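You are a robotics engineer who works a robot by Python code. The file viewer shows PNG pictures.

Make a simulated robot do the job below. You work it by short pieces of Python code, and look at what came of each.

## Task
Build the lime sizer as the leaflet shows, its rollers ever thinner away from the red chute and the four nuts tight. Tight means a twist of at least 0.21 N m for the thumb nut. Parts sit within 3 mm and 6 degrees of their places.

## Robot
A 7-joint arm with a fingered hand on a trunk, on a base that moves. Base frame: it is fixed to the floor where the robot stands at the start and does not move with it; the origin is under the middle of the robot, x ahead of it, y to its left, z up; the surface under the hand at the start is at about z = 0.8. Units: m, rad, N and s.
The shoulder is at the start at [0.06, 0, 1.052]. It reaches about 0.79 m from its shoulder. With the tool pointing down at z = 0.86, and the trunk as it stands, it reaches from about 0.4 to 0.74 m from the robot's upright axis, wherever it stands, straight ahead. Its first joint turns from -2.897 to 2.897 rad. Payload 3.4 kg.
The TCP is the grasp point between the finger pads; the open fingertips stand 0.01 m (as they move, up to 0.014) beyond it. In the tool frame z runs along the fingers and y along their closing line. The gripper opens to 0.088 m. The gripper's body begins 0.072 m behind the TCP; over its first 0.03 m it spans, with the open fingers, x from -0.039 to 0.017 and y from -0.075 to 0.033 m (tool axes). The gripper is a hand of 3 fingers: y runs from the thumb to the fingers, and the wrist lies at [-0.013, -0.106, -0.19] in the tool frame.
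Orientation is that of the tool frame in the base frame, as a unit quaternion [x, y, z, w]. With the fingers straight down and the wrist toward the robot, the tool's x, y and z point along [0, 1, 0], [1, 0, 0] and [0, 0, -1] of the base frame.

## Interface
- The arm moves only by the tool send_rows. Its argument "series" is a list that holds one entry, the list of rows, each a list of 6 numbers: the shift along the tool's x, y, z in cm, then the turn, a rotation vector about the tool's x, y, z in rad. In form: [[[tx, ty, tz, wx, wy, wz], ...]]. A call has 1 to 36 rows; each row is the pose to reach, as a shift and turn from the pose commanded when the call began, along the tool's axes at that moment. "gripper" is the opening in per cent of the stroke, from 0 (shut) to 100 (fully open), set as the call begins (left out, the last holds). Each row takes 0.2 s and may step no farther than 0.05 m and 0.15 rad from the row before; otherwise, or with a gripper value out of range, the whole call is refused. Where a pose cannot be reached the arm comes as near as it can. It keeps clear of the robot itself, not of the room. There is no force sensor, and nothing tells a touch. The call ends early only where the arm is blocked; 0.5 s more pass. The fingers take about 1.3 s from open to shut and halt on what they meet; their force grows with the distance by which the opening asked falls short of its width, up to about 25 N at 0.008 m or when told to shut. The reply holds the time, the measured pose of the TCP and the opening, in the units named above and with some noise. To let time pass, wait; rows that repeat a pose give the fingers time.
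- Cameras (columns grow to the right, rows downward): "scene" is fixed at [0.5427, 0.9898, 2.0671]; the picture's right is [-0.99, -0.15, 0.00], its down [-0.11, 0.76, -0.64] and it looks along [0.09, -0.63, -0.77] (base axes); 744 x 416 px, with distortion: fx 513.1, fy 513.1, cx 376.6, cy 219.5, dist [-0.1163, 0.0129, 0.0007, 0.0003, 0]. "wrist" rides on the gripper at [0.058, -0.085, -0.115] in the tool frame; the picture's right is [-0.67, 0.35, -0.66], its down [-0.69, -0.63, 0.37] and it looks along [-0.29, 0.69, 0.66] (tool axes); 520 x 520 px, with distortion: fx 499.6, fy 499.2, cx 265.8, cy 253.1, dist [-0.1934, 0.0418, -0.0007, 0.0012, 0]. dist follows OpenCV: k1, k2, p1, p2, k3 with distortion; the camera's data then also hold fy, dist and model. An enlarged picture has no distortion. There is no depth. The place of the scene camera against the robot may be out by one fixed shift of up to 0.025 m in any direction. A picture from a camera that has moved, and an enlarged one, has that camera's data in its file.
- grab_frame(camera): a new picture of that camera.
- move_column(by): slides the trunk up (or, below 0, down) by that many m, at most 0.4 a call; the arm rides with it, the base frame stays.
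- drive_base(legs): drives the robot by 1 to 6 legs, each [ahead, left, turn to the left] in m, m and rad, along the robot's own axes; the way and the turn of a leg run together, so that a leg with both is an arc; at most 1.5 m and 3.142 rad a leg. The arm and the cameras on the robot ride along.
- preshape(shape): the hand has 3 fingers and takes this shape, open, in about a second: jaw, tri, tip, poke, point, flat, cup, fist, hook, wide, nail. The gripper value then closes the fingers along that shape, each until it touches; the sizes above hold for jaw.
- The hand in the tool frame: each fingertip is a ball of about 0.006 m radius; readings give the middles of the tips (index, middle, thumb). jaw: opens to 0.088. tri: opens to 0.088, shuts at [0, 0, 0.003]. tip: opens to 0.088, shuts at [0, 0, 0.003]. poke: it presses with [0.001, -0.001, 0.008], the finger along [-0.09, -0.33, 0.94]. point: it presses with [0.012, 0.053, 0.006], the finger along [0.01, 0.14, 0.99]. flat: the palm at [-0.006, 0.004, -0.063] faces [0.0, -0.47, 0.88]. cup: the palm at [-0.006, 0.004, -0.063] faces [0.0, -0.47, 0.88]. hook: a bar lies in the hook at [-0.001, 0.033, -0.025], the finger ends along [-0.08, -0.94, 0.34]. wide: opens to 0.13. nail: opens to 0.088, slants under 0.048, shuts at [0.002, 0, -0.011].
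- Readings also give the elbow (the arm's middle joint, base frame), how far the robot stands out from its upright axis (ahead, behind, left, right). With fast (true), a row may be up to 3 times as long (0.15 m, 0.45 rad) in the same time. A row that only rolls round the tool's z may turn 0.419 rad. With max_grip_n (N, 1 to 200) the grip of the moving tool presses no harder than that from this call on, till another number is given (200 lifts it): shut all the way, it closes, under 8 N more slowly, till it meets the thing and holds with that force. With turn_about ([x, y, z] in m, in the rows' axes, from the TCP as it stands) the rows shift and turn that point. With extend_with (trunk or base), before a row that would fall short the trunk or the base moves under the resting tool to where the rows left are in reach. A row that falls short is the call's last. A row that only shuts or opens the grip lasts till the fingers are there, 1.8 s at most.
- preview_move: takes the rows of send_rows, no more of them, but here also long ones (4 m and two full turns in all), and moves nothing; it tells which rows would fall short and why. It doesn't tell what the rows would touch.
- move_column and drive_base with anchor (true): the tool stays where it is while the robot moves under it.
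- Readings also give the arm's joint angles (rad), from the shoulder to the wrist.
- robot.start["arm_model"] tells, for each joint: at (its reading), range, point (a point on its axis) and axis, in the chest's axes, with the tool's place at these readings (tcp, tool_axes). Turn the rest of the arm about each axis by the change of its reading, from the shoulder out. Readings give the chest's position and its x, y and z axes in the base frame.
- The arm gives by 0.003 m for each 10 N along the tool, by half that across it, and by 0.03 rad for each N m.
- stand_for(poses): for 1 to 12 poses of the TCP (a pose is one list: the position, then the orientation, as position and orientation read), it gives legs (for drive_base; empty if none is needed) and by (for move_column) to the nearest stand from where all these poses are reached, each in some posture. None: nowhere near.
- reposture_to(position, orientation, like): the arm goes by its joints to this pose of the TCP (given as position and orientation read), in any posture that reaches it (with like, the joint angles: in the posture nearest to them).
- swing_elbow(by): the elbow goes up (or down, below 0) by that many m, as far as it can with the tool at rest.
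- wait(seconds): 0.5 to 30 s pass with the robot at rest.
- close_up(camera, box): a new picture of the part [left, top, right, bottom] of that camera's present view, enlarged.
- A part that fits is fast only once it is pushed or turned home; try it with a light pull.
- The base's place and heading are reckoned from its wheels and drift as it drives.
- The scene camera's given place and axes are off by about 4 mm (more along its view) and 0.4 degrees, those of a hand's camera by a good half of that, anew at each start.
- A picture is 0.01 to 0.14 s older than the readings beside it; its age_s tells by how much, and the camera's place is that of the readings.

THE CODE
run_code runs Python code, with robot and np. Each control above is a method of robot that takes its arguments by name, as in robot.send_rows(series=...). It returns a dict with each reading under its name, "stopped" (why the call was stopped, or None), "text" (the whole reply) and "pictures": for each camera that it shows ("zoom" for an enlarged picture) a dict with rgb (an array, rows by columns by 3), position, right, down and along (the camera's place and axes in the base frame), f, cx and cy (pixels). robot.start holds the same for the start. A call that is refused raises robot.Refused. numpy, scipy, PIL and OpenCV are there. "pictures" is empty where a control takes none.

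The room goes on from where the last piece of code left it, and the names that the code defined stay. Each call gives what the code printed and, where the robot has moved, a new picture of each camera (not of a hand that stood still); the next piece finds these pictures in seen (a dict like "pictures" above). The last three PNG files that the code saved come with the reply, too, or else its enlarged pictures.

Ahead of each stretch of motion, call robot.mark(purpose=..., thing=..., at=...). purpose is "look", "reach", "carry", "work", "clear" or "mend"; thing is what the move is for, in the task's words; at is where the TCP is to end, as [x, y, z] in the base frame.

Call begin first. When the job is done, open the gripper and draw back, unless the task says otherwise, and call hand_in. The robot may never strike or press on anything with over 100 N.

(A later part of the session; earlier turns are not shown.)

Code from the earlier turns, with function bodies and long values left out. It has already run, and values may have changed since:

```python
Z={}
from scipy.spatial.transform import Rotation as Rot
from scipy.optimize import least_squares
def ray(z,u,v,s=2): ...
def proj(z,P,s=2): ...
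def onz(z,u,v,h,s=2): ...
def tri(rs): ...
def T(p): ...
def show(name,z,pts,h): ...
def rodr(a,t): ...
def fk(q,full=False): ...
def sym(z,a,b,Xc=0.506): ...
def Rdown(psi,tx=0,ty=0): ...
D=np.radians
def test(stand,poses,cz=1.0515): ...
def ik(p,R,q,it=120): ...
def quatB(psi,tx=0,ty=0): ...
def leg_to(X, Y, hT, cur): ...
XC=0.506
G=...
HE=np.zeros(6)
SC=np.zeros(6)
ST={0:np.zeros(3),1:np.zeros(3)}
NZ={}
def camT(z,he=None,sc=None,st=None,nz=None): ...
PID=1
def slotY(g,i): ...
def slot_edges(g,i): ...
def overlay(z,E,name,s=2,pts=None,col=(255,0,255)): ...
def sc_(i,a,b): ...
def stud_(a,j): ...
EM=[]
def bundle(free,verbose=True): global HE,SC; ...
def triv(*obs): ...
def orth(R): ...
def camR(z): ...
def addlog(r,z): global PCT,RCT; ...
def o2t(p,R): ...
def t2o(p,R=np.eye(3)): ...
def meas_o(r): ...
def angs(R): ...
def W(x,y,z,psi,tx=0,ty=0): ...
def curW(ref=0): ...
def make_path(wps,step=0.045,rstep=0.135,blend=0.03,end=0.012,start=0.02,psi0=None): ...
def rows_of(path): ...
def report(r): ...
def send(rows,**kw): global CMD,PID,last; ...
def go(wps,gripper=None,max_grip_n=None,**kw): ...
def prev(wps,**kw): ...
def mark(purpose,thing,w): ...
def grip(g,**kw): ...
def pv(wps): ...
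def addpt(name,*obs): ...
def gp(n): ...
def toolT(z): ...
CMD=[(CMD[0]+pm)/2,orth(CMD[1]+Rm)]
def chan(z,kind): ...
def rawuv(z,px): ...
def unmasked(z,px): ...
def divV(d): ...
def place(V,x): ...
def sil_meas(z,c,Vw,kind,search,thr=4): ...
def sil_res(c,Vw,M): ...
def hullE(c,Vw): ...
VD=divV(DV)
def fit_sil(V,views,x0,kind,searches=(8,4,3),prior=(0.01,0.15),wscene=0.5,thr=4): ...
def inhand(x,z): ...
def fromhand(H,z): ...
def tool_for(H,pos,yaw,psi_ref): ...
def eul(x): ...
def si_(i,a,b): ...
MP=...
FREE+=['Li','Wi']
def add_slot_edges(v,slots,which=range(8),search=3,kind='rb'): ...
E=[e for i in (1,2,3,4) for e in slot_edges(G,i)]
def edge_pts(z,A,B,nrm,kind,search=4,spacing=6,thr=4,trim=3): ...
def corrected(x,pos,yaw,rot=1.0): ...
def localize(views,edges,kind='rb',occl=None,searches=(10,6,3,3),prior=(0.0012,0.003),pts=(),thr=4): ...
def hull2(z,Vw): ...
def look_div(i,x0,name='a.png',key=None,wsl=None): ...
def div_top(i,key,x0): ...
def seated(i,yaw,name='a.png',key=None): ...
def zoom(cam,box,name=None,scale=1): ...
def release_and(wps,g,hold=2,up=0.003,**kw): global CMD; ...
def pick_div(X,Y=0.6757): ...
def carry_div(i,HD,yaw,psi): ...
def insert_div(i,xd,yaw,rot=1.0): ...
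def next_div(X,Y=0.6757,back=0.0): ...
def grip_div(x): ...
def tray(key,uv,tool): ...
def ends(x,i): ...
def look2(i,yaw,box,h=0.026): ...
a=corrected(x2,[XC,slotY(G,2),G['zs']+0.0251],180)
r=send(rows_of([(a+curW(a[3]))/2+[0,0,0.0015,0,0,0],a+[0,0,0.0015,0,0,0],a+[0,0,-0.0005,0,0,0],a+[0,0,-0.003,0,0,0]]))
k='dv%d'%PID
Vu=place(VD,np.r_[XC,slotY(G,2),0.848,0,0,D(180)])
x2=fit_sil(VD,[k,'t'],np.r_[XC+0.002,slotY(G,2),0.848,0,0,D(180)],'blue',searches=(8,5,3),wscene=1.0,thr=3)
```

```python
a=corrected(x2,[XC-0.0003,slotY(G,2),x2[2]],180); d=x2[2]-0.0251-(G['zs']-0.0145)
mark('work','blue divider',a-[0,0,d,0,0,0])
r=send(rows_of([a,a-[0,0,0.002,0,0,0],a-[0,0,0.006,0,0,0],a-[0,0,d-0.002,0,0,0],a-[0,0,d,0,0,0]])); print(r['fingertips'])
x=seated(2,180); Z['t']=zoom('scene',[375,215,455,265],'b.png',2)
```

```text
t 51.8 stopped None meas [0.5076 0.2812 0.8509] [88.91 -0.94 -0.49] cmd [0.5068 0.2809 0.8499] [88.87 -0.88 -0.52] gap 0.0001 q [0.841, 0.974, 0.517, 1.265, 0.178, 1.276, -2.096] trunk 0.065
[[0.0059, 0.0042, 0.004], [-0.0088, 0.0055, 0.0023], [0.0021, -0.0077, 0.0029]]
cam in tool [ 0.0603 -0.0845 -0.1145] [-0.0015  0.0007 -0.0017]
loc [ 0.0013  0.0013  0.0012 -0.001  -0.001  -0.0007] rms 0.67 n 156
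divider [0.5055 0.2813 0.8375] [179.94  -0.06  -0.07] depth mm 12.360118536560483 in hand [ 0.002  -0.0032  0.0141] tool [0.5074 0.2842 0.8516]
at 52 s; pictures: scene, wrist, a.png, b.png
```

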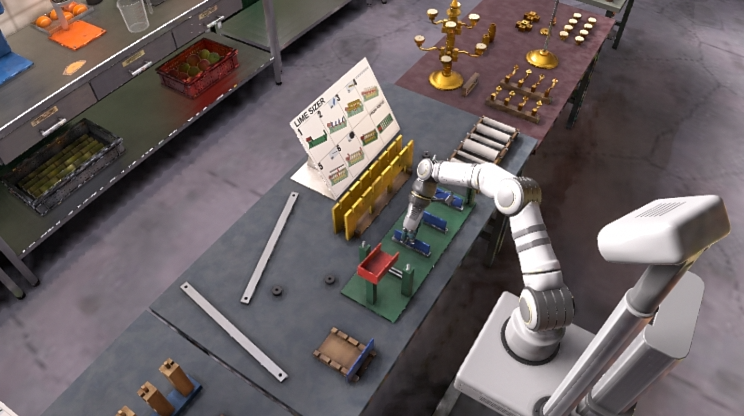

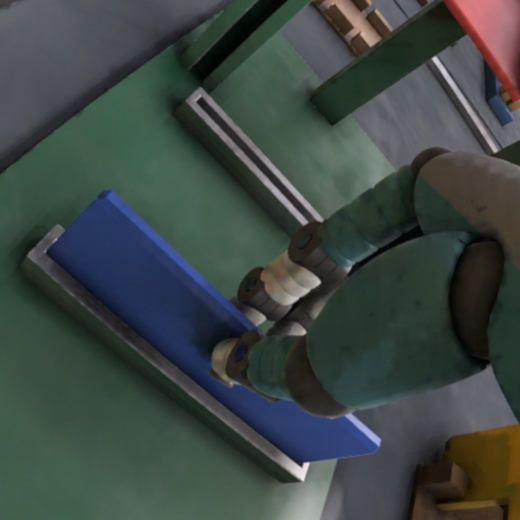

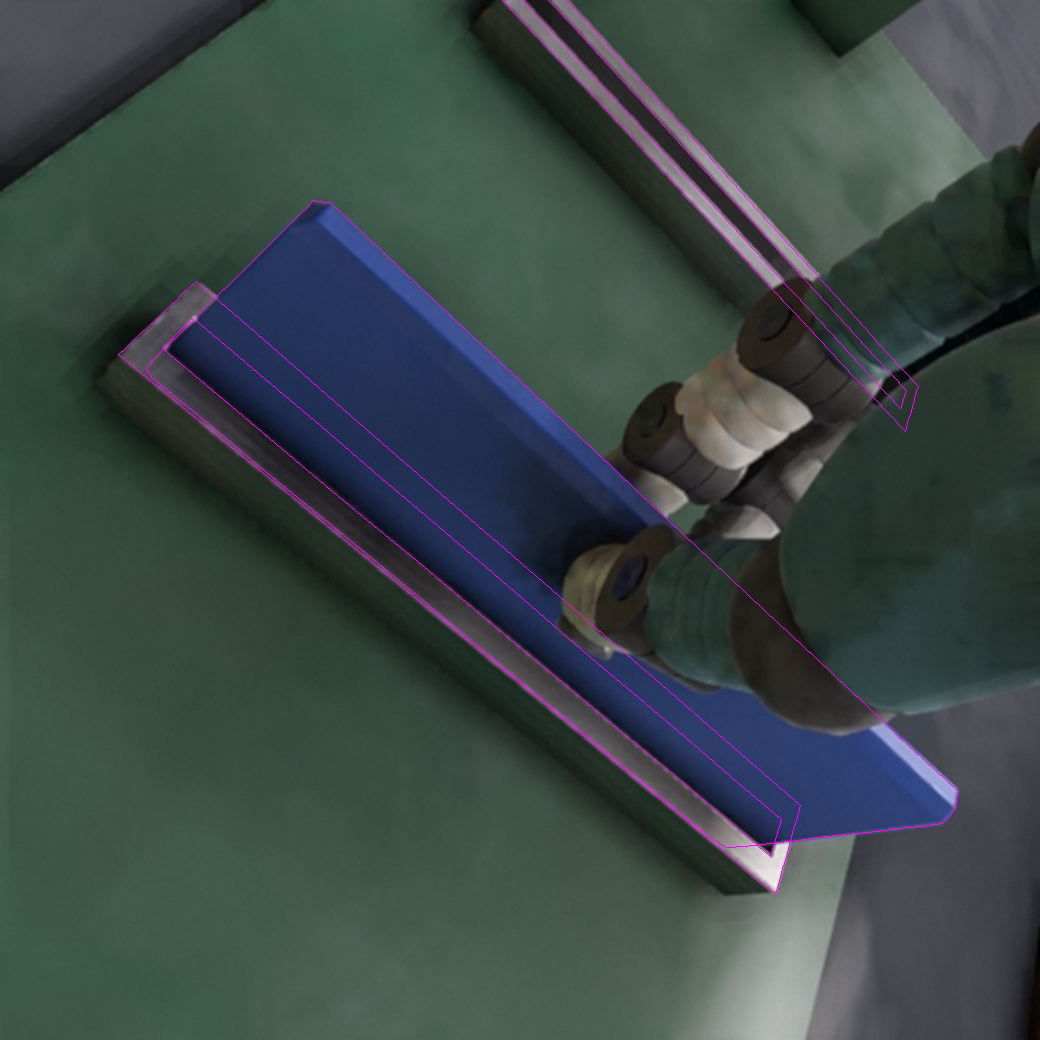

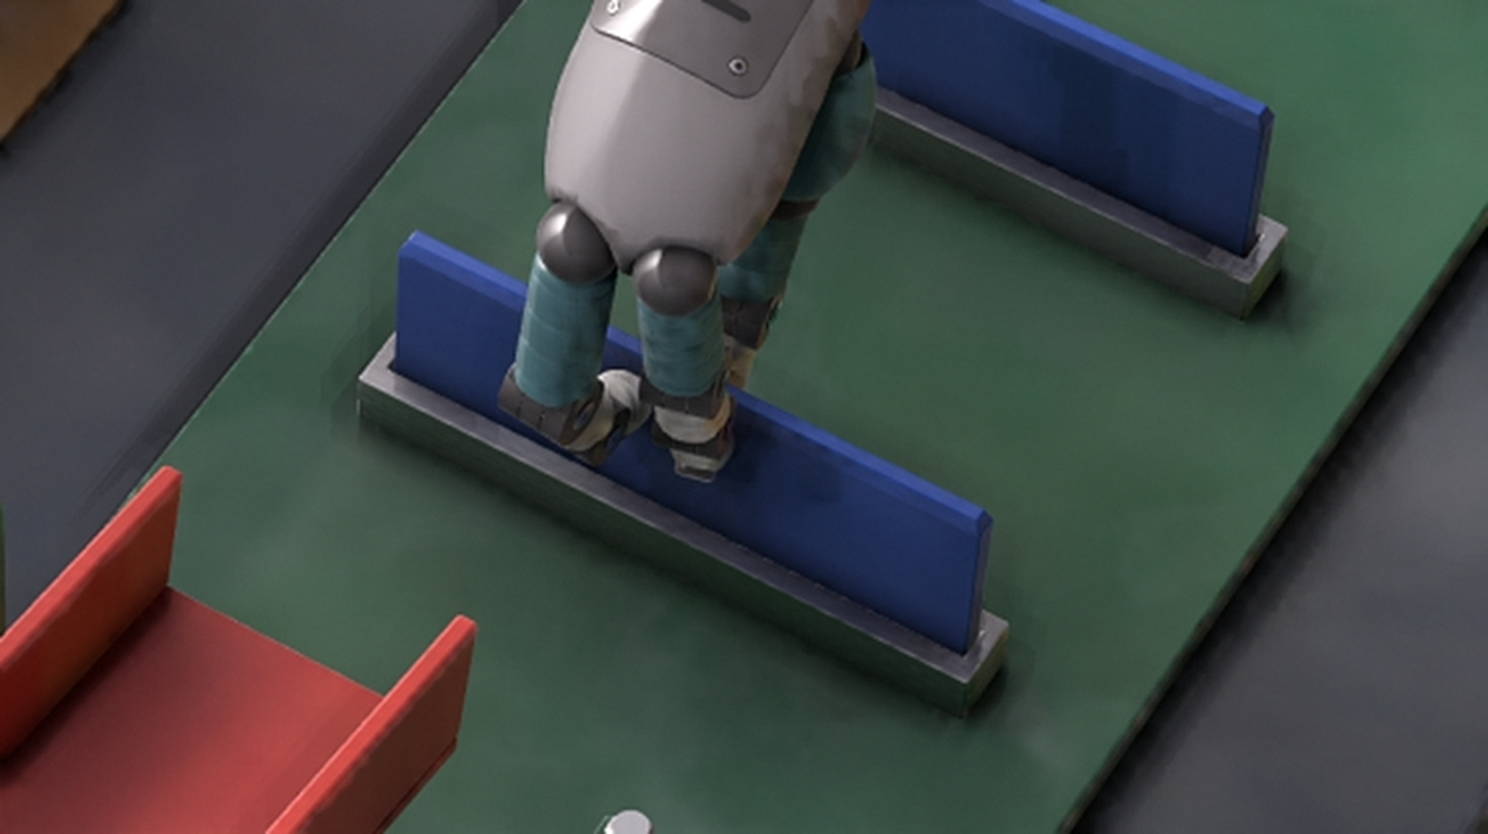

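```python
X=0.4265; Y=0.6757; c=curW(D(90)); tg=W(X+0.0003,Y,0.8465,0,-16); mark('reach','blue divider',tg)
wps=[c+[0,0,0.05,0,0,0],np.r_[0.50,0.30,1.02,c[3]*0.9,0,0],W(0.48,0.46,1.04,36,-5),W(X,0.62,1.02,0,-14),W(X,Y,0.93,0,-16),tg]
pv(wps+[W(0.44,0.62,1.06,20,-16),W(0.506,0.33,1.06,80,-16),W(0.506,0.35,0.9,90,-16),W(0.506,0.388,0.85,90,-16)])
r=release_and(wps,19,hold=2,up=0.0015,blend=[0.02,0.06,0.08,0.05,0.03],end=0.008,start=0.012)
key='p%d'%PID; Z[key]=zoom('wrist',[0,110,410,520])
x=fit_sil(VD,[key],np.r_[X,Y,0.8315,0,0,D(90)],'blue',searches=(10,5,3),prior=(0.002,0.01)); print(inhand(x,Z[key])[0])
overlay(Z[key],hullE(camT(Z[key]),place(VD,x)),'a.png')
```

```text
every row is in reach
fingertips at the last pose, as now bent (base frame): [[0.618, 0.141, 0.847], [0.632, 0.135, 0.848], [0.617, 0.129, 0.844]]
24 rows
t 59.2 stopped None meas [0.4295 0.6735 0.8468] [  0.19 -16.11  -0.21] cmd [0.4268 0.6757 0.8465] [  0. -16.  -0.] gap 0.0187 q [-0.033, 0.719, 0.895, 2.244, -2.072, 1.131, 2.403] trunk 0.065
cam in tool [ 0.059  -0.0869 -0.1147] [ 0.0016 -0.0017  0.0004]
fit [0.4251 0.6752 0.8314] rms 0.79 n 122 sd [0.0002 0.0001 0.0002 0.0025 0.0052 0.0032]
[ 0.0008 -0.0078  0.0133]
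at 59 s; pictures: scene, wrist, a.png
```

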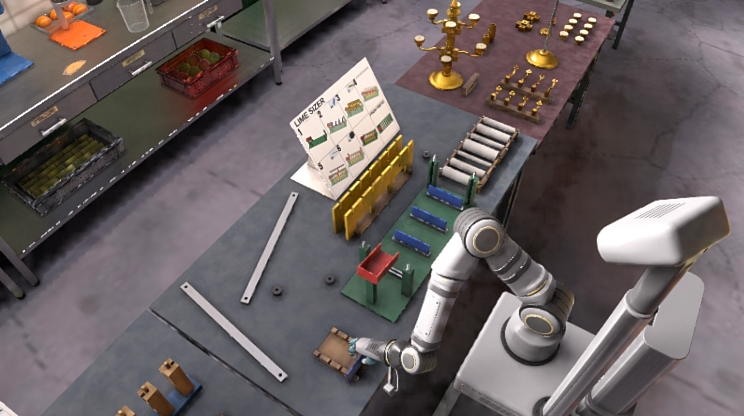

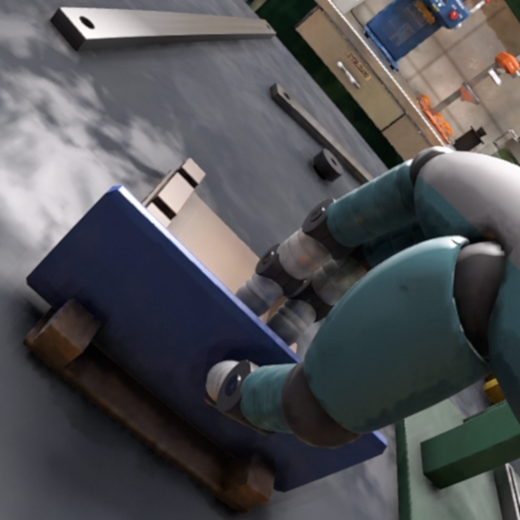

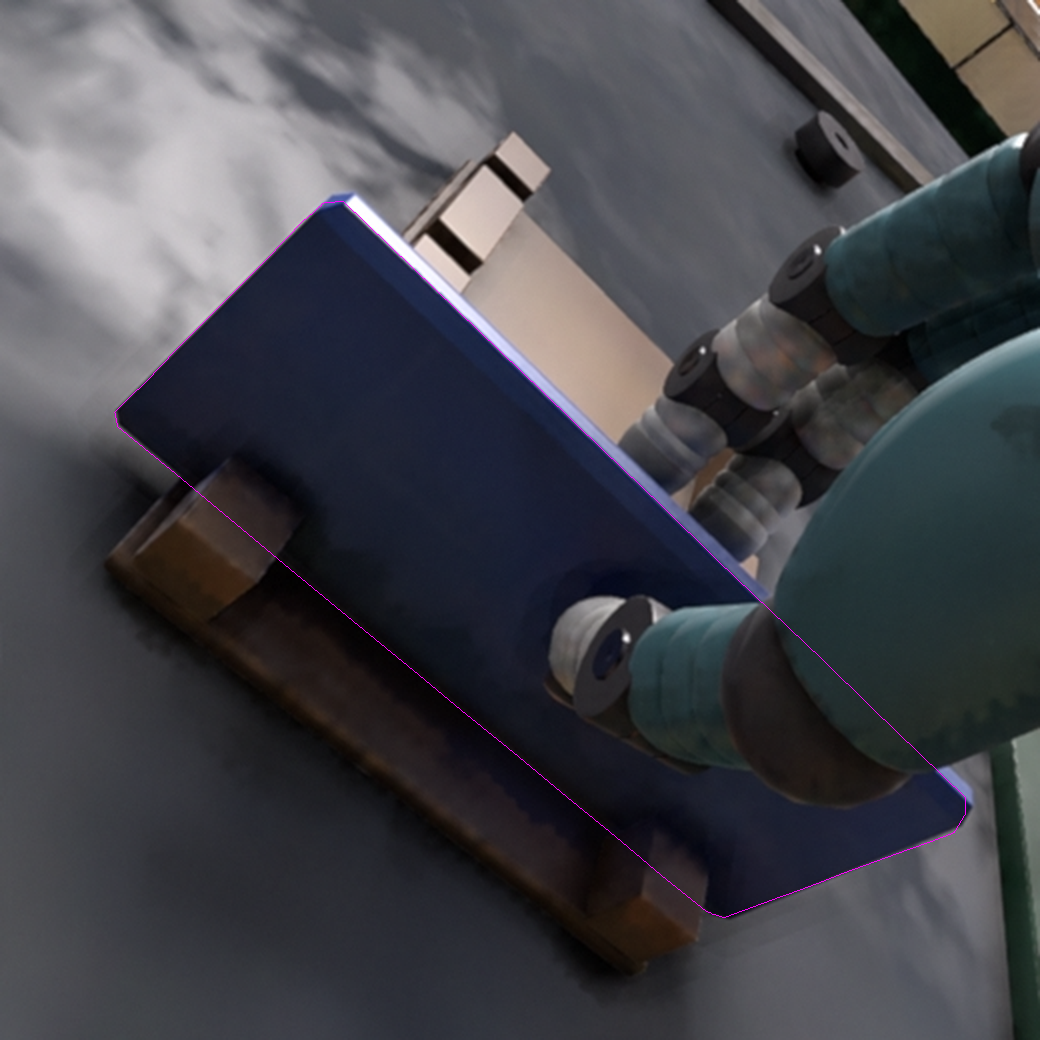

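```python
r=grip(0,max_grip_n=8); print(r['fingertips']); key='p%d'%PID; Z[key]=zoom('wrist',[0,110,410,520])
x=fit_sil(VD,[key],x,'blue',searches=(10,5,3),prior=(0.002,0.03)); HD=inhand(x,Z[key]); print(eul(x),HD[0])
tg=tool_for(HD,[XC,slotY(G,1)-0.018,G['zs']+0.0251+0.010],180,90); c=curW(0); print(tg[:3],np.degrees(tg[3:]))
tg[4]=D(-16); mark('carry','blue divider',tg)
wps=[c+[0,0,0.06,0,0,0],W(0.45,0.62,1.06,22,-16),W(0.506,0.345,1.07,80,-16),tg+[0,-0.028,0.075,0,0,0],tg]
r=go(wps,blend=[0.03,0.05,0.06,0.03],start=0.012); print(r['fingertips'])
Z['t']=zoom('scene',[350,215,450,300],'b.png',2); Z['t1']=zoom('wrist',[0,110,410,520],'a.png',2)
```

```text
t 61.0 stopped None meas [0.4293 0.6736 0.8468] [  0.19 -16.11  -0.21] cmd [0.4268 0.6757 0.8465] [  0. -16.  -0.] gap 0.0007 q [-0.033, 0.717, 0.895, 2.244, -2.07, 1.131, 2.403] trunk 0.065
[[0.0037, 0.0038, 0.004], [-0.0085, 0.005, 0.004], [0.0002, -0.0095, 0.0014]]
cam in tool [ 0.0591 -0.0868 -0.1148] [ 0.0014 -0.0018 -0.0001]
fit [0.426  0.675  0.8315] rms 0.89 n 119 sd [0.0002 0.0001 0.0002 0.0026 0.0046 0.0034]
[89.67  0.04 -2.25] [ 0.0007 -0.0068  0.0135]
[0.5066 0.3733 0.8746] [ 90.623  -13.8392  -0.0878]
20 rows
t 65.6 stopped None meas [0.5077 0.3726 0.8753] [ 90.34 -16.    -0.04] cmd [0.5066 0.3733 0.8746] [ 90.62 -16.    -0.09] gap 0.0017 q [-2.026, -1.29, -1.97, 1.372, -0.225, 1.279, -1.752] trunk 0.065
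[[0.0049, 0.005, 0.0031], [-0.0101, 0.0045, 0.0027], [0.0011, -0.0085, 0.0015]]
cam in tool [ 0.0592 -0.0849 -0.1143] [ 0.0029 -0.0026 -0.003 ]
at 66 s; pictures: scene, wrist, b.png, a.png
```

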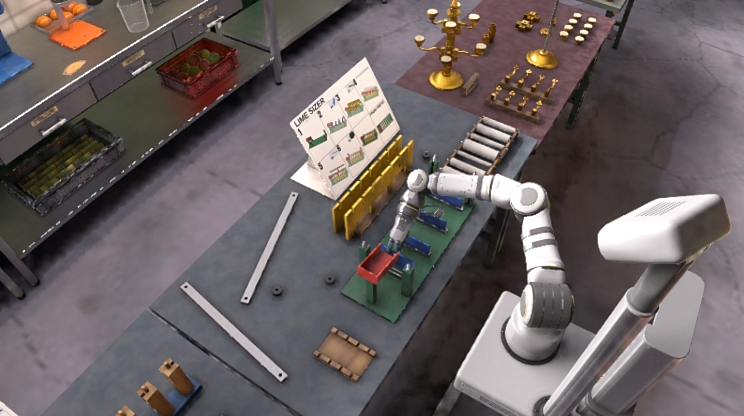

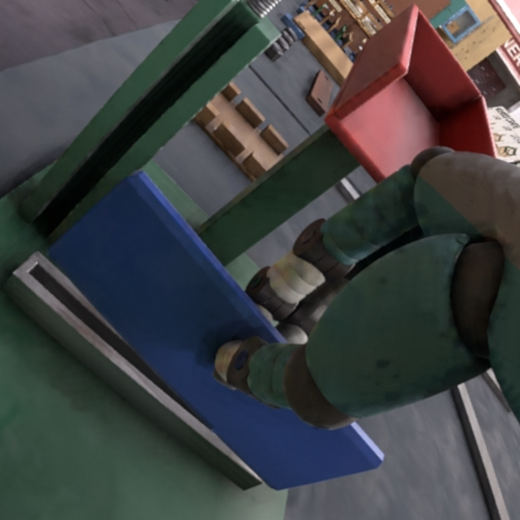

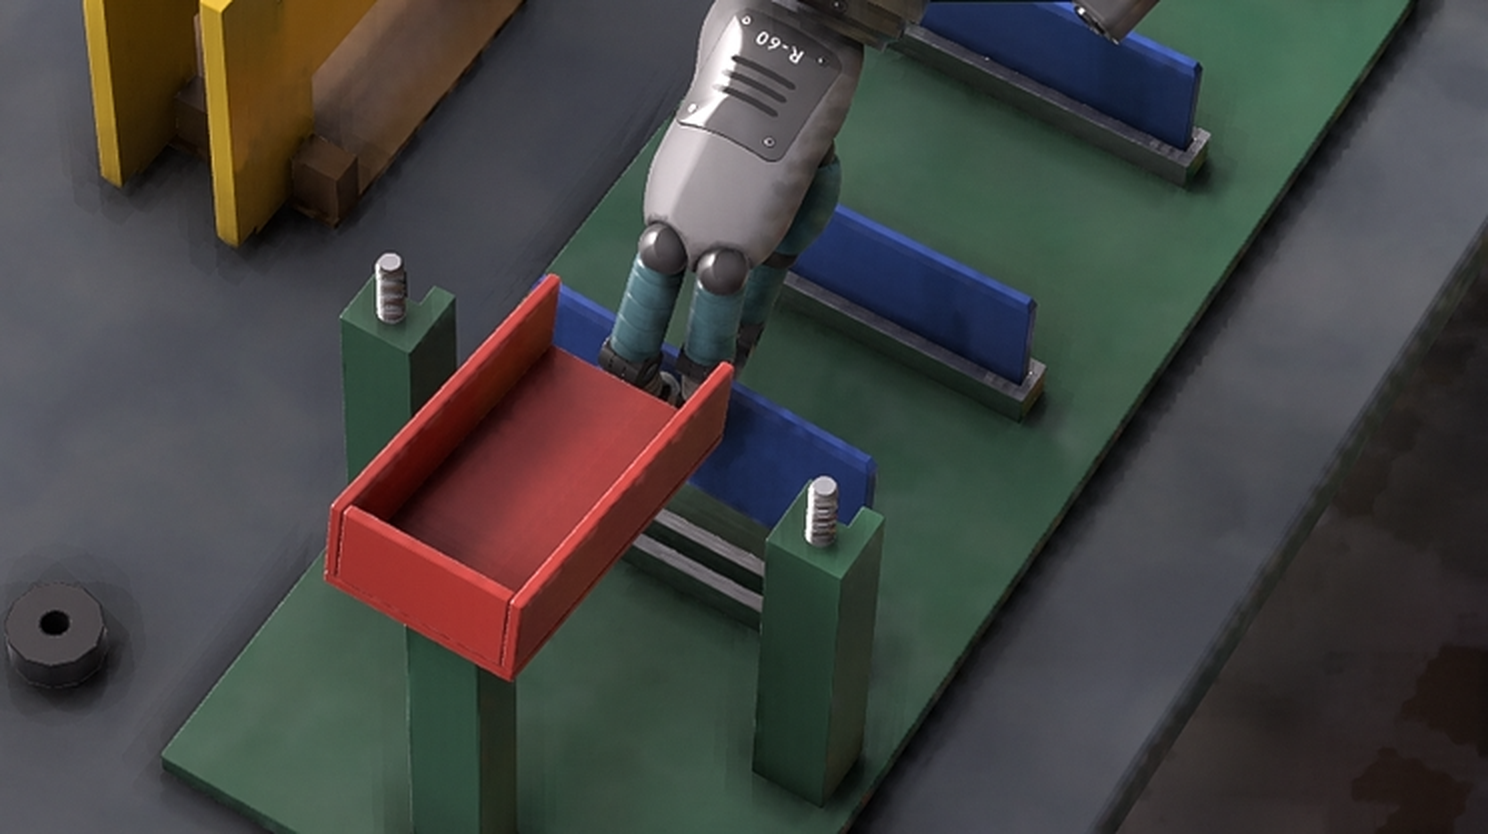

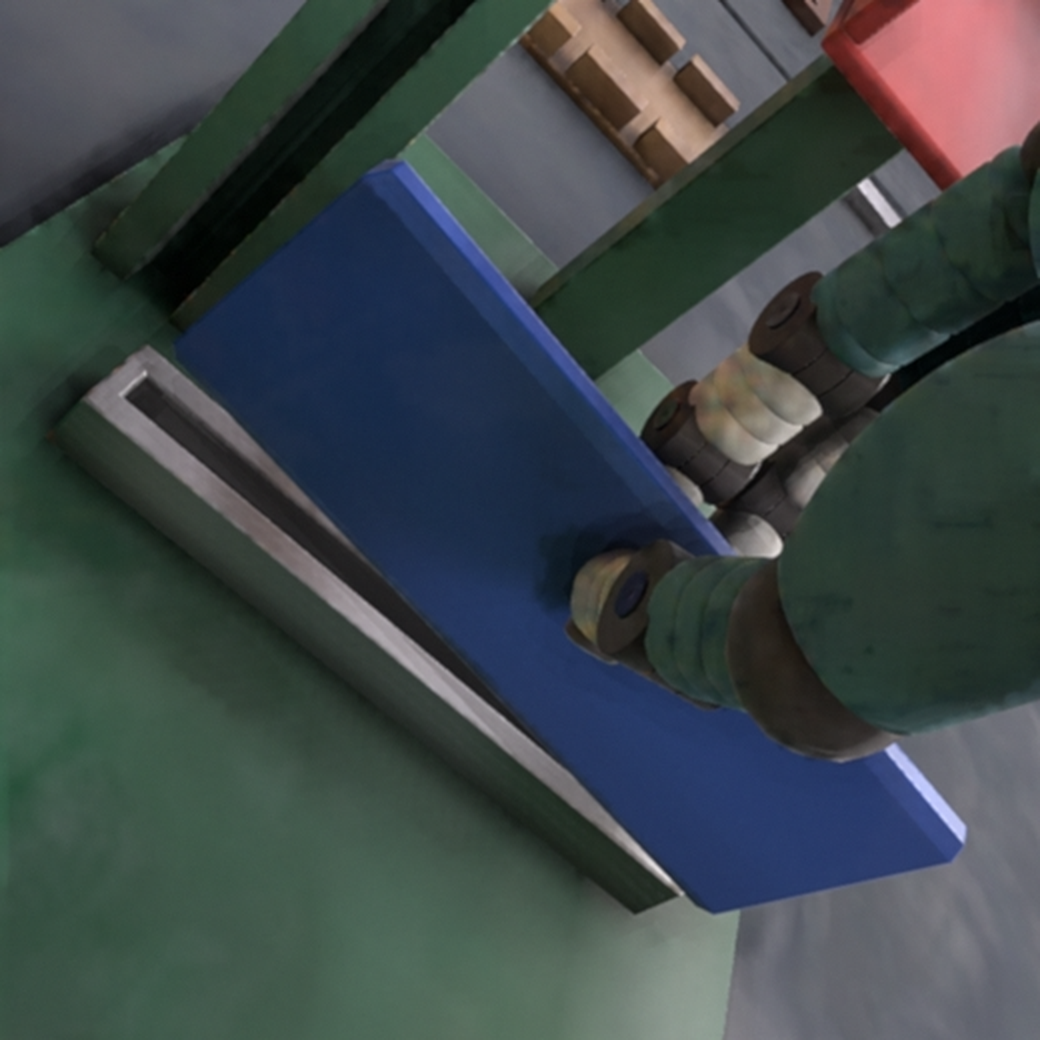

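```python
k='t1'; x0=np.r_[XC,slotY(G,1)-0.016,0.860,0,0,0]; x0[3:]=Rot.from_euler('ZYX',[172,0,4],degrees=True).as_rotvec()
x=fit_sil(VD,[k],x0,'blue',searches=(25,12,6,3,3)); H=inhand(x,Z[k])
localize([k],slot_edges(G,1),occl={k:hull2(Z[k],place(VD,x))}); x=fromhand(H,Z[k]); print(eul(x),ends(x,1))
x2=fit_sil(VD,[k,'t'],x,'blue',searches=(4,3),wscene=0.7,thr=3); print(eul(x2),ends(x2,1))
overlay(Z[k],E+hullE(camT(Z[k]),place(VD,x2)),'a.png'); overlay(Z['t'],hullE(camT(Z['t']),place(VD,x2)),'b.png')
KN=np.array([[-0.008,0.025,-0.072],[0.011,0.021,-0.069],[-0.013,0.026,-0.05],[-0.018,0.028,-0.03]])
def room(w):
    P=w[:3]+KN@Rdown(*w[3:]).T
    return np.round(1000*(np.hypot(np.maximum(0.4148-P[:,1],0),np.maximum(np.maximum(0.930-P[:,2],P[:,2]-0.934),0))-0.009),1)
for h in (0.003,-0.005,-0.0125):
    a=corrected(x2,[XC,slotY(G,1),G['zs']+0.0251+h],180); print(a[:3],np.degrees(a[3:]),room(a))
pv([a])
```

```text
fit [0.5053 0.3729 0.8631] rms 0.67 n 154 sd [0.     0.0002 0.0001 0.004  0.0045 0.003 ]
loc [ 0.0008  0.0049 -0.0031 -0.0002 -0.0001  0.0001] rms 0.56 n 137
[175.58  -3.3   -6.27] [ -1.4574 -12.0428   6.8671  -0.9021  -2.8091  13.7736]
fit [0.506  0.3776 0.8601] rms 0.96 n 165 sd [0.0001 0.0002 0.0002 0.0042 0.0045 0.0031]
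[175.71  -3.38  -6.34] [ -1.5164 -12.0496   6.916   -0.9723  -3.0901  13.9891]
[0.5061 0.3855 0.8678] [95.4967 -9.3823 -2.9043] [ 9.5 12.7  4.6 18.7]
[0.5061 0.3855 0.8598] [95.4967 -9.3823 -2.9043] [ 7.1 12.2 10.5 26.6]
[0.5061 0.3855 0.8523] [95.4967 -9.3823 -2.9043] [ 7.2 13.3 17.  34. ]
every row is in reach
fingertips at the last pose, as now bent (base frame): [[0.618, 0.138, 0.849], [0.632, 0.132, 0.85], [0.617, 0.125, 0.849]]
at 66 s; pictures: scene, wrist, a.png, b.png
```

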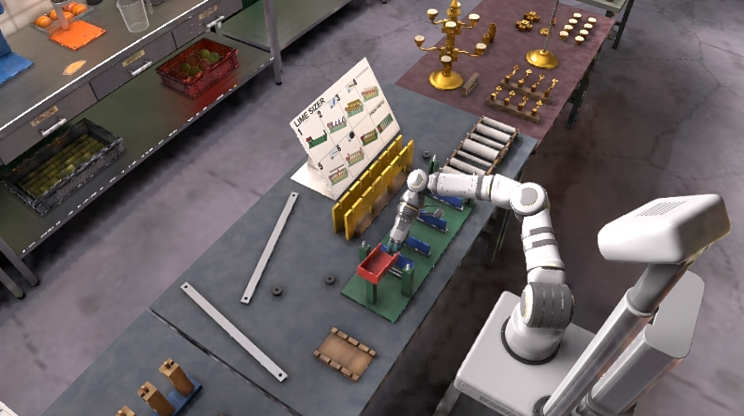

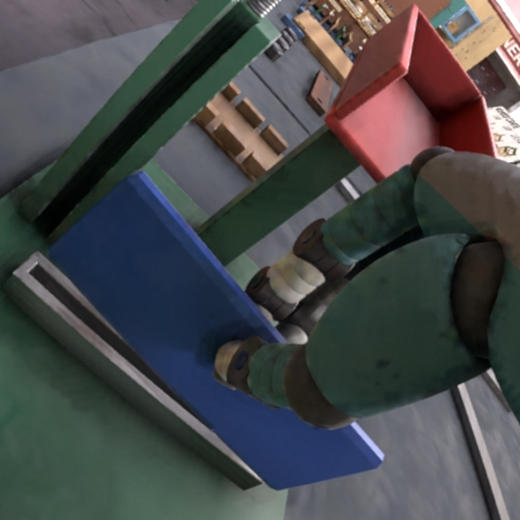

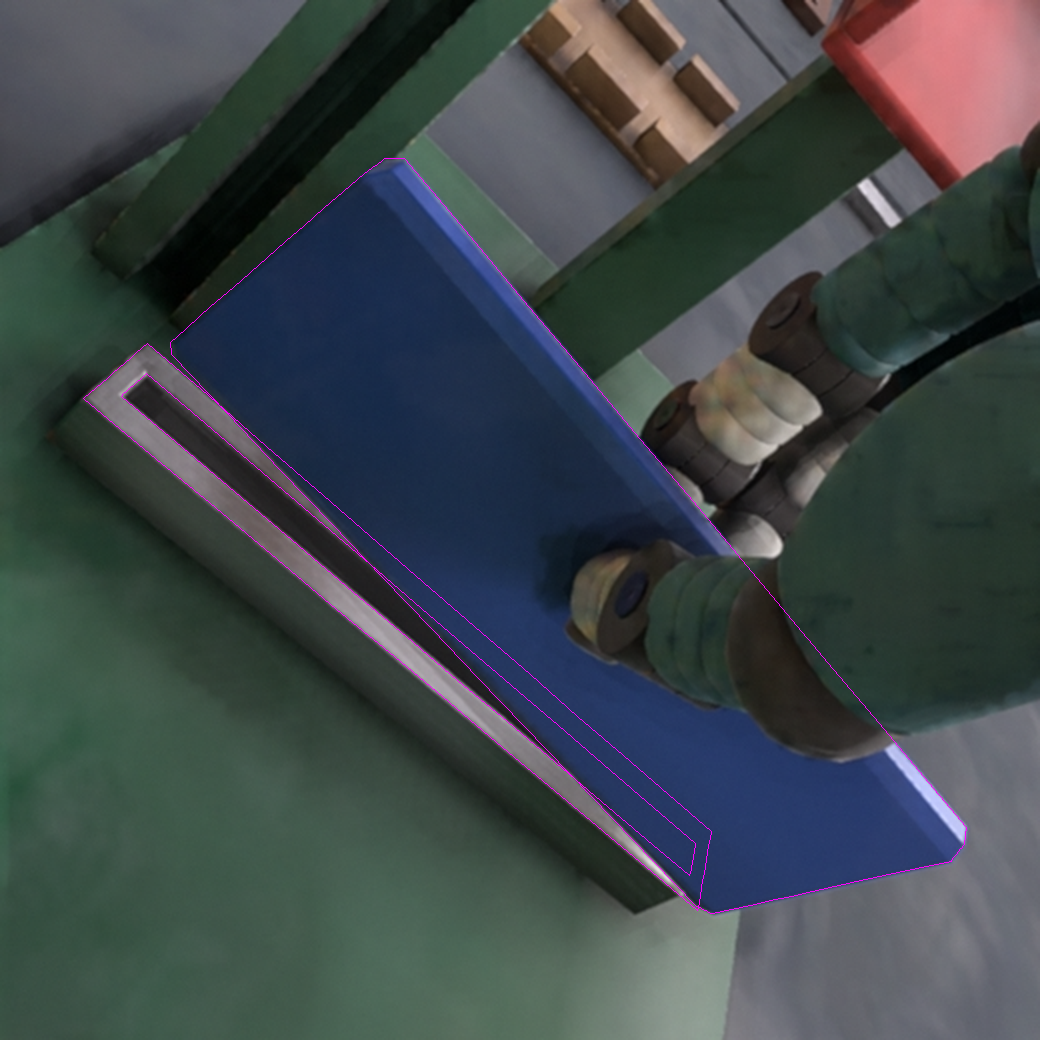

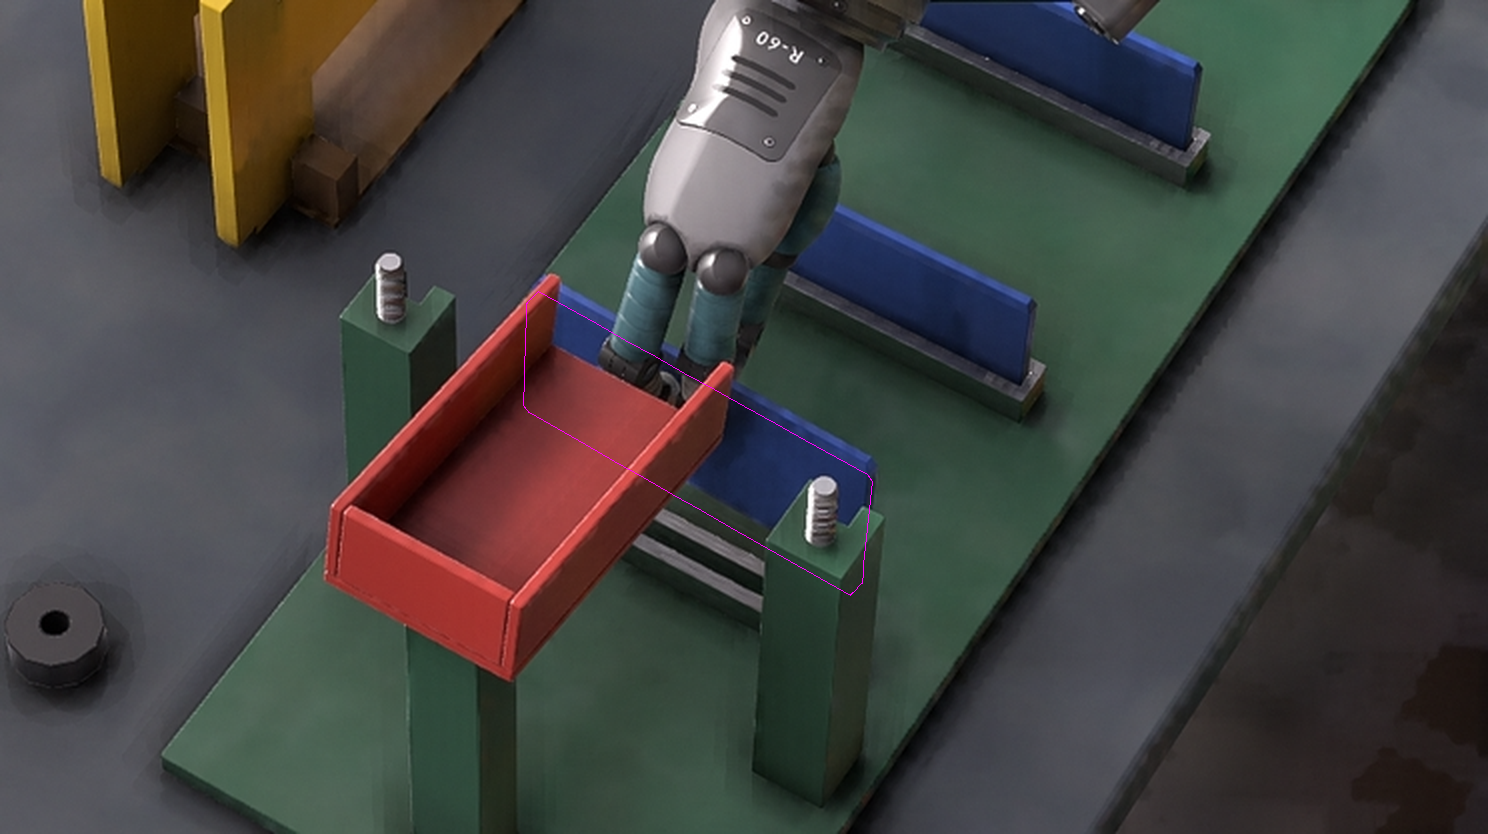

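```python
G.update(pw=0.012,Yf0=0.0368,Yf1=0.4155,pd=0.024,gw=0.005,gd=0.008,zp=0.932,zb=0.8128); FREE+=['pw','Yf0','Yf1','pd','gw','gd','zp','zb']
def post_(a,j,what,side,top=True):
    def f(g):
        sg=-1 if j==0 else 1; Yf=g['Yf%d'%j]
        Y={'face':Yf,'lip':Yf,'gback':Yf+sg*g['gd'],'back':Yf+sg*g['pd']}[what]; w=g['pw'] if what in('face','back') else g['gw']
        return np.array([XC+a*g['Xs']+side*w,Y,g['zp'] if top else g['zb']])
    return f
Z['sA']=Z['t']; Z['wA']=Z['t1']
def addP(v,a,j,L):
    for what,side,top,uv in L: MP.append((v,post_(a,j,what,side,top),uv))
addP('post0',1,0,[('face',1,1,(127,513)),('lip',1,1,(252,640)),('gback',1,1,(343,570)),('gback',-1,1,(511,756)),('lip',-1,1,(448,832)),('face',-1,1,(567,955)),('back',-1,1,(755,740)),('back',1,1,(368,333))])
MP.append(('post0',stud_(1,0),(853,206)))
addP('w1',-1,0,[('face',-1,1,(581,438)),('lip',-1,1,(627,420)),('gback',-1,1,(657,481)),('gback',1,1,(719,450)),('lip',1,1,(690,389)),('face',1,1,(732,374)),('back',1,1,(819,544)),('back',-1,1,(676,623)),('face',-1,0,(175,705)),('back',-1,0,(247,846))])
addP('w1',1,0,[('face',-1,0,(857,387)),('back',-1,0,(914,497))])
addP('v1',1,1,[('face',1,1,(618,237)),('lip',1,1,(601,249)),('gback',1,1,(572,215)),('gback',-1,1,(545,231)),('lip',-1,1,(574,263)),('face',-1,1,(555,274)),('back',1,1,(532,143)),('face',-1,0,(332,597)),('back',-1,0,(253,524))])
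addP('v1',-1,1,[('face',1,1,(124,522)),('lip',1,1,(94,542)),('gback',1,1,(50,503)),('lip',-1,1,(43,571))])
addP('sA',1,1,[('back',1,1,(341,316)),('back',-1,1,(410,353)),('face',-1,1,(456,295))]); MP.append(('sA',stud_(1,1),(390,262)))
addP('sA',-1,1,[('back',1,1,(765,540)),('back',-1,1,(840,577)),('face',-1,1,(884,517)),('back',1,0,(752,769)),('back',-1,0,(822,807))]); MP.append(('sA',stud_(-1,1),(823,486)))
addP('wA',-1,1,[('face',-1,0,(93,250)),('lip',-1,0,(124,280)),('lip',1,0,(173,320))])
MP+=[('wA',sc_(1,-1,1),(147,345)),('wA',sc_(1,-1,-1),(85,398)),('wA',si_(1,-1,-1),(124,396)),('wA',si_(1,-1,1),(147,373))]
addP('b2',-1,0,[('face',1,1,(866,222)),('back',1,1,(894,188)),('back',-1,1,(943,208)),('face',-1,1,(918,243)),('face',1,0,(832,414)),('face',-1,0,(880,436))])
addP('s4',1,0,[('face',1,0,(84,245)),('lip',1,0,(120,269)),('lip',-1,0,(166,312))])
addpt('chb',('sA',(724,436)),('v1',(247,460)),('wA',(822,42)))
addpt('cht',('sA',(727,364)),('v1',(340,374)))
NZ.pop(Z['wA']['pid'],None)
import inspect
def bundle(free,verbose=True):
    global HE,SC
    pids=sorted({Z[m[0]]['pid'] for m in MP+EM if Z[m[0]]['cam']=='wrist'}); sts=sorted({Z[m[0]]['stand'] for m in MP+EM if Z[m[0]]['cam']=='wrist'})
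    x0=np.r_[[G[k] for k in free],HE,SC,np.concatenate([ST[s] for s in sts]),np.concatenate([NZ.get(p,np.zeros(6)) for p in pids])]
    def un(x):
        g=dict(G); g.update(zip(free,x)); i=len(free); he=x[i:i+6]; sc=x[i+6:i+12]; i+=12
        st={s:x[i+3*j:i+3*j+3] for j,s in enumerate(sts)}; i+=3*len(sts)
        return g,he,sc,st,{p:x[i+6*j:i+6*j+6] for j,p in enumerate(pids)}
    views={m[0] for m in MP+EM}
    def res(x,split=False):
        g,he,sc,st,nz=un(x); C={v:camT(Z[v],he,sc,st.get(Z[v]['stand']),nz.get(Z[v]['pid'])) for v in views}
        a=[(proj(C[v],f(g))[0]-uv)/(1.5*max(1,Z[v]['f']/1400 if Z[v]['cam']=='wrist' else 1)) for v,f,uv in MP]; b=[]
        for v,f,px in EM:
            A,B=proj(C[v],np.array(f(g)[:2]),1); d=(B-A)/np.linalg.norm(B-A)
            b.append((px-A)@np.array([-d[1],d[0]])/0.5/np.sqrt(max(1,len(px)/3)))
        pr=[he/np.r_[[0.0015]*3,[0.003]*3],sc/np.r_[[0.012]*3,[0.005]*3]]+[st[s]/[0.03,0.03,0.05] for s in sts]+[n/np.r_[[0.001]*3,[0.002]*3] for n in nz.values()]
        if split: return a,b
        return np.concatenate(a+b+pr)
    s=least_squares(res,x0,x_scale=1e-3,loss='soft_l1',f_scale=2,max_nfev=25)
    g,he,sc,st,nz=un(s.x); G.update(g); HE=he; SC=sc; ST.update(st); NZ.update(nz)
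    if verbose:
        a,b=res(s.x,True); print('rms pts',np.sqrt(np.mean(np.square(a)))*1.5)
        print([(MP[i][0],MP[i][2],np.round(e*1.5,1)) for i,e in enumerate(a) if np.linalg.norm(e)>3])
        print({k:round(float(G[k]),4) for k in free}); print('HE',HE,'SC',SC); print('ST',ST); print('NZ',nz)
bundle(FREE)
E=[e for i in (1,2,3,4) for e in slot_edges(G,i)]
x=fromhand(H,Z[k]); x=fit_sil(VD,[k],x,'blue',searches=(4,3)); print(eul(x),ends(x,1))
x2=fit_sil(VD,[k,'sA'],x,'blue',searches=(6,4,3),wscene=0.7,thr=3); print(eul(x2),ends(x2,1))
overlay(Z[k],E+hullE(camT(Z[k]),place(VD,x2)),'a.png'); overlay(Z['sA'],hullE(camT(Z['sA']),place(VD,x2)),'b.png')
```

```text
chb [0.4762 0.414  0.928 ] [0.0009 0.0017 0.002 ]
cht [0.4786 0.4102 0.9574] [0.0002 0.0002]
rms pts 1.230309284082962
[('b2', (914, 177), array([ 2.8, -7.1])), ('post0', (511, 756), array([6.8, 0.8]))]
{'p1': 0.1079, 'p2': 0.2158, 'p3': 0.3234, 'zs': 0.8241, 'Lo': 0.0638, 'Wo': 0.0077, 'Xs': 0.07, 'Ys0': 0.0236, 'Ys1': 0.4293, 'zst': 0.956, 'dAx': 0.5269, 'dAy': 0.7354, 'dAz': 0.808, 'dBx': 0.5242, 'dBy': 0.6183, 'dBz': 0.8156, 'dCx': 0.527, 'dCy': 0.7342, 'dCz': 0.855, 'dDx': 0.5257, 'dDy': 0.6165, 'dDz': 0.855, 'n1x': 0.7501, 'n1y': 0.6228, 'n1z': 0.8209, 'h1x': 0.8103, 'h1y': 0.6903, 'h1z': 0.8124, 'pcx': 0.5948, 'pcy': 0.527, 'pcz': 0.8128, 'Li': 0.0607, 'Wi': 0.0032, 'pw': 0.0116, 'Yf0': 0.0383, 'Yf1': 0.4145, 'pd': 0.0234, 'gw': 0.005, 'gd': 0.0079, 'zp': 0.932, 'zb': 0.813, 'chbx': 0.4761, 'chby': 0.4141, 'chbz': 0.9297, 'chtx': 0.4783, 'chty': 0.4097, 'chtz': 0.9575}
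HE [ 0.0006  0.0004  0.0008  0.     -0.0041 -0.0014] SC [ 0.0014 -0.0075  0.0019 -0.0017 -0.0013  0.0032]
ST {0: array([0.001 , 0.0021, 0.0022]), 1: array([-0.0026,  0.0097,  0.0122])}
NZ {0: array([ 0.    ,  0.    , -0.0007,  0.0004, -0.0007,  0.    ]), 1: array([-0.0006, -0.0001,  0.0001,  0.0009,  0.0013, -0.0002]), 2: array([-0.0001, -0.0003, -0.0002,  0.0001,  0.0002, -0.0004]), 5: array([ 0.0005,  0.0005,  0.0003,  0.0002, -0.0006,  0.0005]), 6: array([-0.0005,  0.0004,  0.0001,  0.0007, -0.0001,  0.0005]), 11: array([ 0.0003, -0.0006, -0.001 ,  0.0004,  0.0006,  0.0006]), 25: array([ 0.0004,  0.0001,  0.0016, -0.0001, -0.0002, -0.0002])}
fit [0.5063 0.3732 0.8643] rms 0.66 n 154 sd [0.     0.0002 0.0001 0.0041 0.0045 0.003 ]
[175.67  -3.36  -6.22] [ -1.2204 -16.5626  11.7761  -0.6717  -7.5185  18.8192]
fit [0.5063 0.3735 0.8641] rms 0.86 n 188 sd [0.     0.0001 0.0001 0.0027 0.0043 0.0018]
[175.39  -3.19  -6.14] [ -1.1125 -16.6006  11.7497  -0.5392  -6.9741  18.4283]
at 66 s; pictures: a.png, b.png
```

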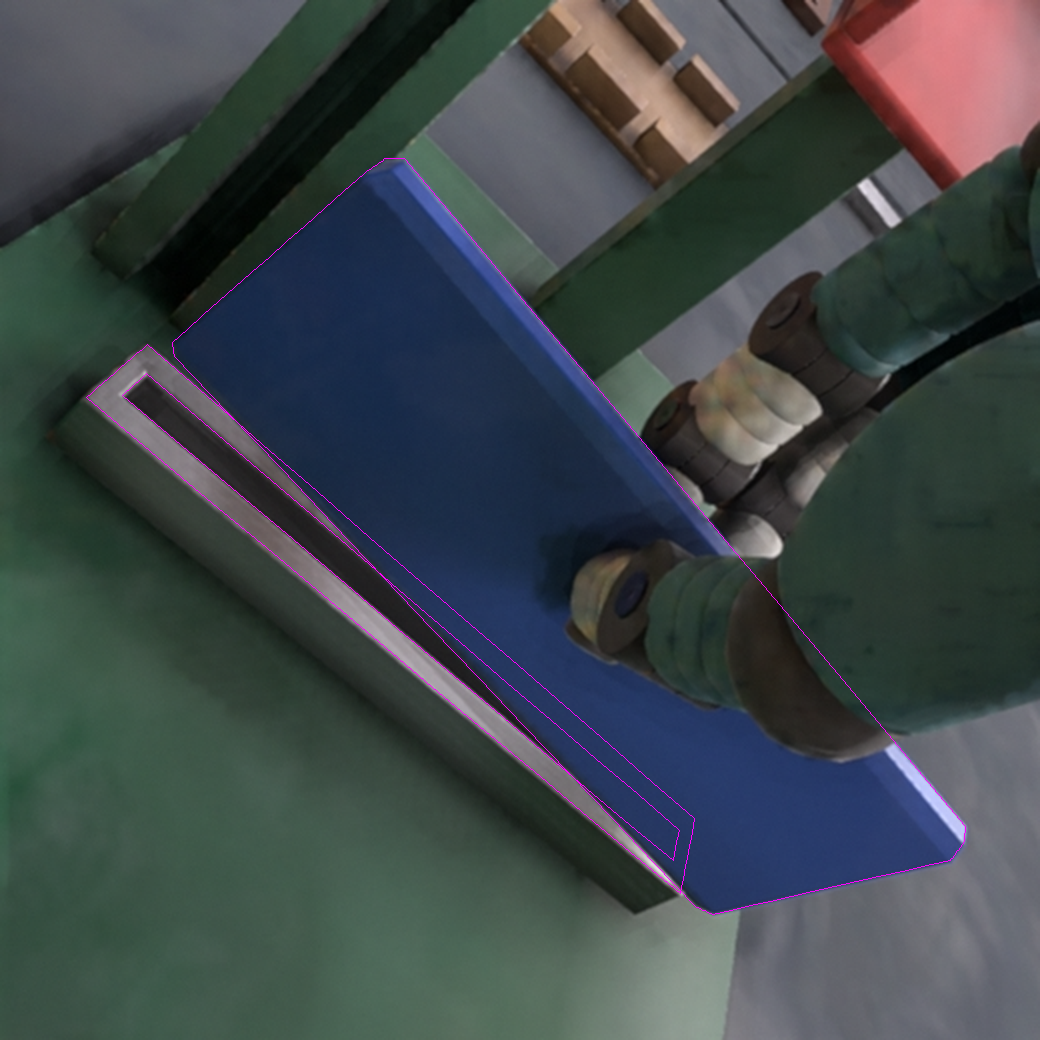

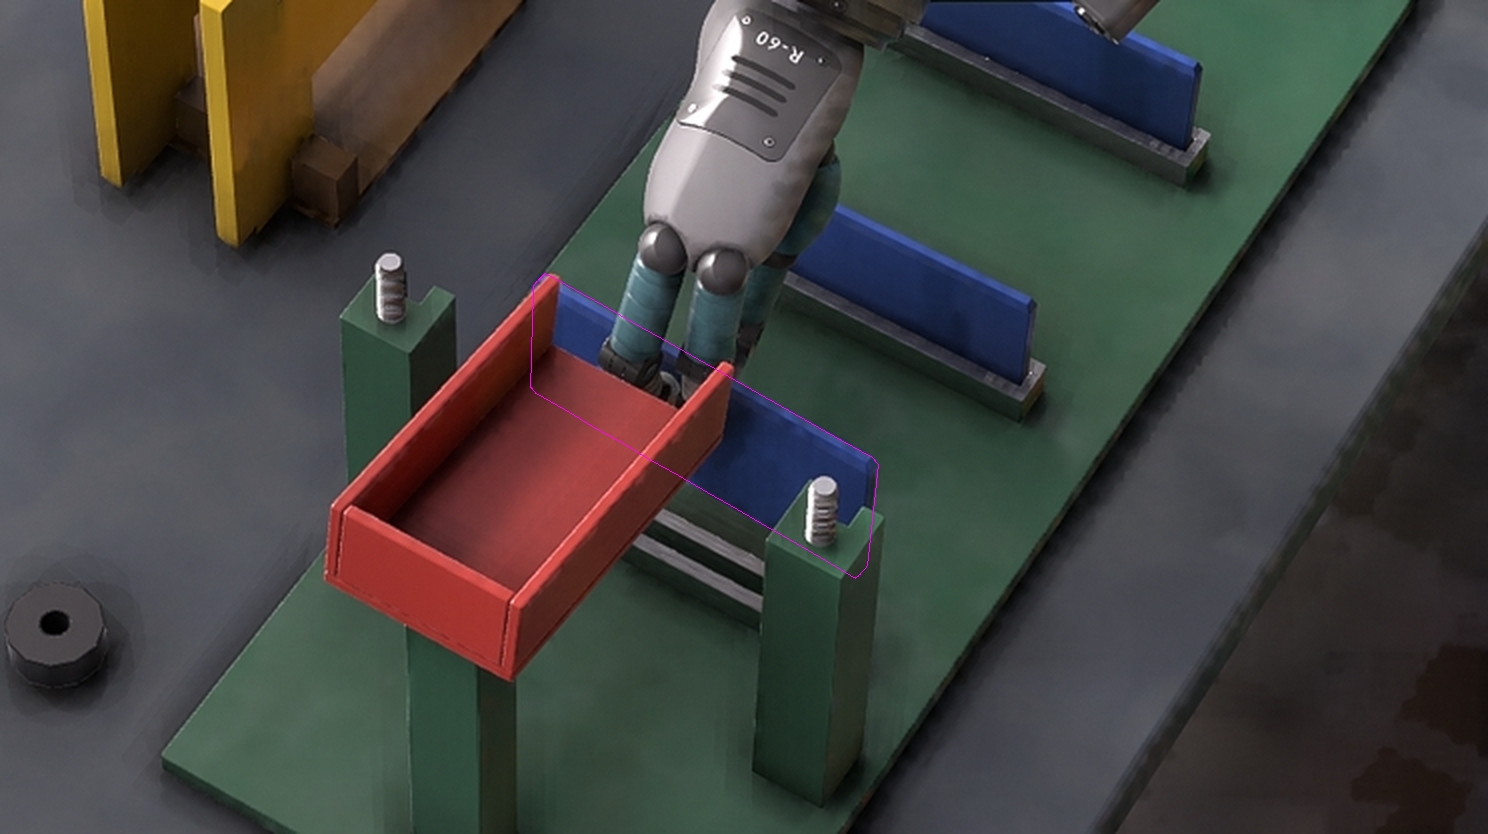

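```python
def corr2(x,foot,eulerZYX,footlocal=(0,0,-0.0251)):
    p,R=o2t(*CMD); Ro=Rot.from_rotvec(x[3:]).as_matrix(); dR=Rot.from_euler('ZYX',eulerZYX,degrees=True).as_matrix()@Ro.T
    f=x[:3]+Ro@np.array(footlocal); return np.r_[np.array(foot)+dR@(p-f),angs(dR@R)]
def room(w):
    P=w[:3]+np.array([0,0.002,0])+KN@Rdown(*w[3:]).T
    return np.round(1000*(np.hypot(np.maximum(0.4141-P[:,1],0),np.maximum(np.maximum(0.9297-P[:,2],P[:,2]-0.934),0))-0.009),1)
for h,l in ((0.003,-3),(-0.005,-3),(-0.0115,-1),(-0.0115,0)):
    a=corr2(x2,[XC,slotY(G,1),G['zs']+h],[180,0,l]); print(a[:3],np.degrees(a[3:]),room(a))
a=corr2(x2,[XC,slotY(G,1),G['zs']+0.003],[180,0,-3])
r=go([a],start=0.015,end=0.008); print(r['fingertips'])
def post_edges(a,j):
    P=lambda w,s,t: post_(a,j,w,s,t)(G); out=[]
    for s in (-1,1): out.append((P('lip',s,0),P('lip',s,1),np.array([s,0,0.]),'gray'))
    return out
k='dv%d'%PID; Z[k]=zoom('wrist',[0,110,410,520],'a.png',2); Z['t']=zoom('scene',[350,215,450,300],'b.png',2)
```

```text
[0.506  0.3871 0.8627] [ 95.7871 -12.5652  -2.9934] [ 7.6 12.   6.3 21.9]
[0.506  0.3871 0.8547] [ 95.7871 -12.5652  -2.9934] [ 6.9 12.3 13.1 29.8]
[0.506  0.3883 0.8482] [ 95.817  -10.5749  -2.7932] [ 4.4 11.1 18.8 37. ]
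[0.506  0.389  0.8482] [95.832  -9.5799 -2.6926] [ 2.8  9.6 18.8 37.5]
4 rows
t 67.4 stopped None meas [0.5054 0.3866 0.8635] [ 95.74 -12.76  -3.08] cmd [0.506  0.3871 0.8627] [ 95.79 -12.57  -2.99] gap 0.0008 q [-2.051, -1.281, -1.969, 1.422, -0.283, 1.236, -1.799] trunk 0.065
[[0.0062, 0.0041, 0.0039], [-0.0101, 0.0045, 0.0027], [0.0003, -0.0092, 0.0014]]
cam in tool [ 0.0589 -0.0839 -0.1144] [-0.0004 -0.0003 -0.003 ]
at 67 s; pictures: scene, wrist, a.png, b.png
```

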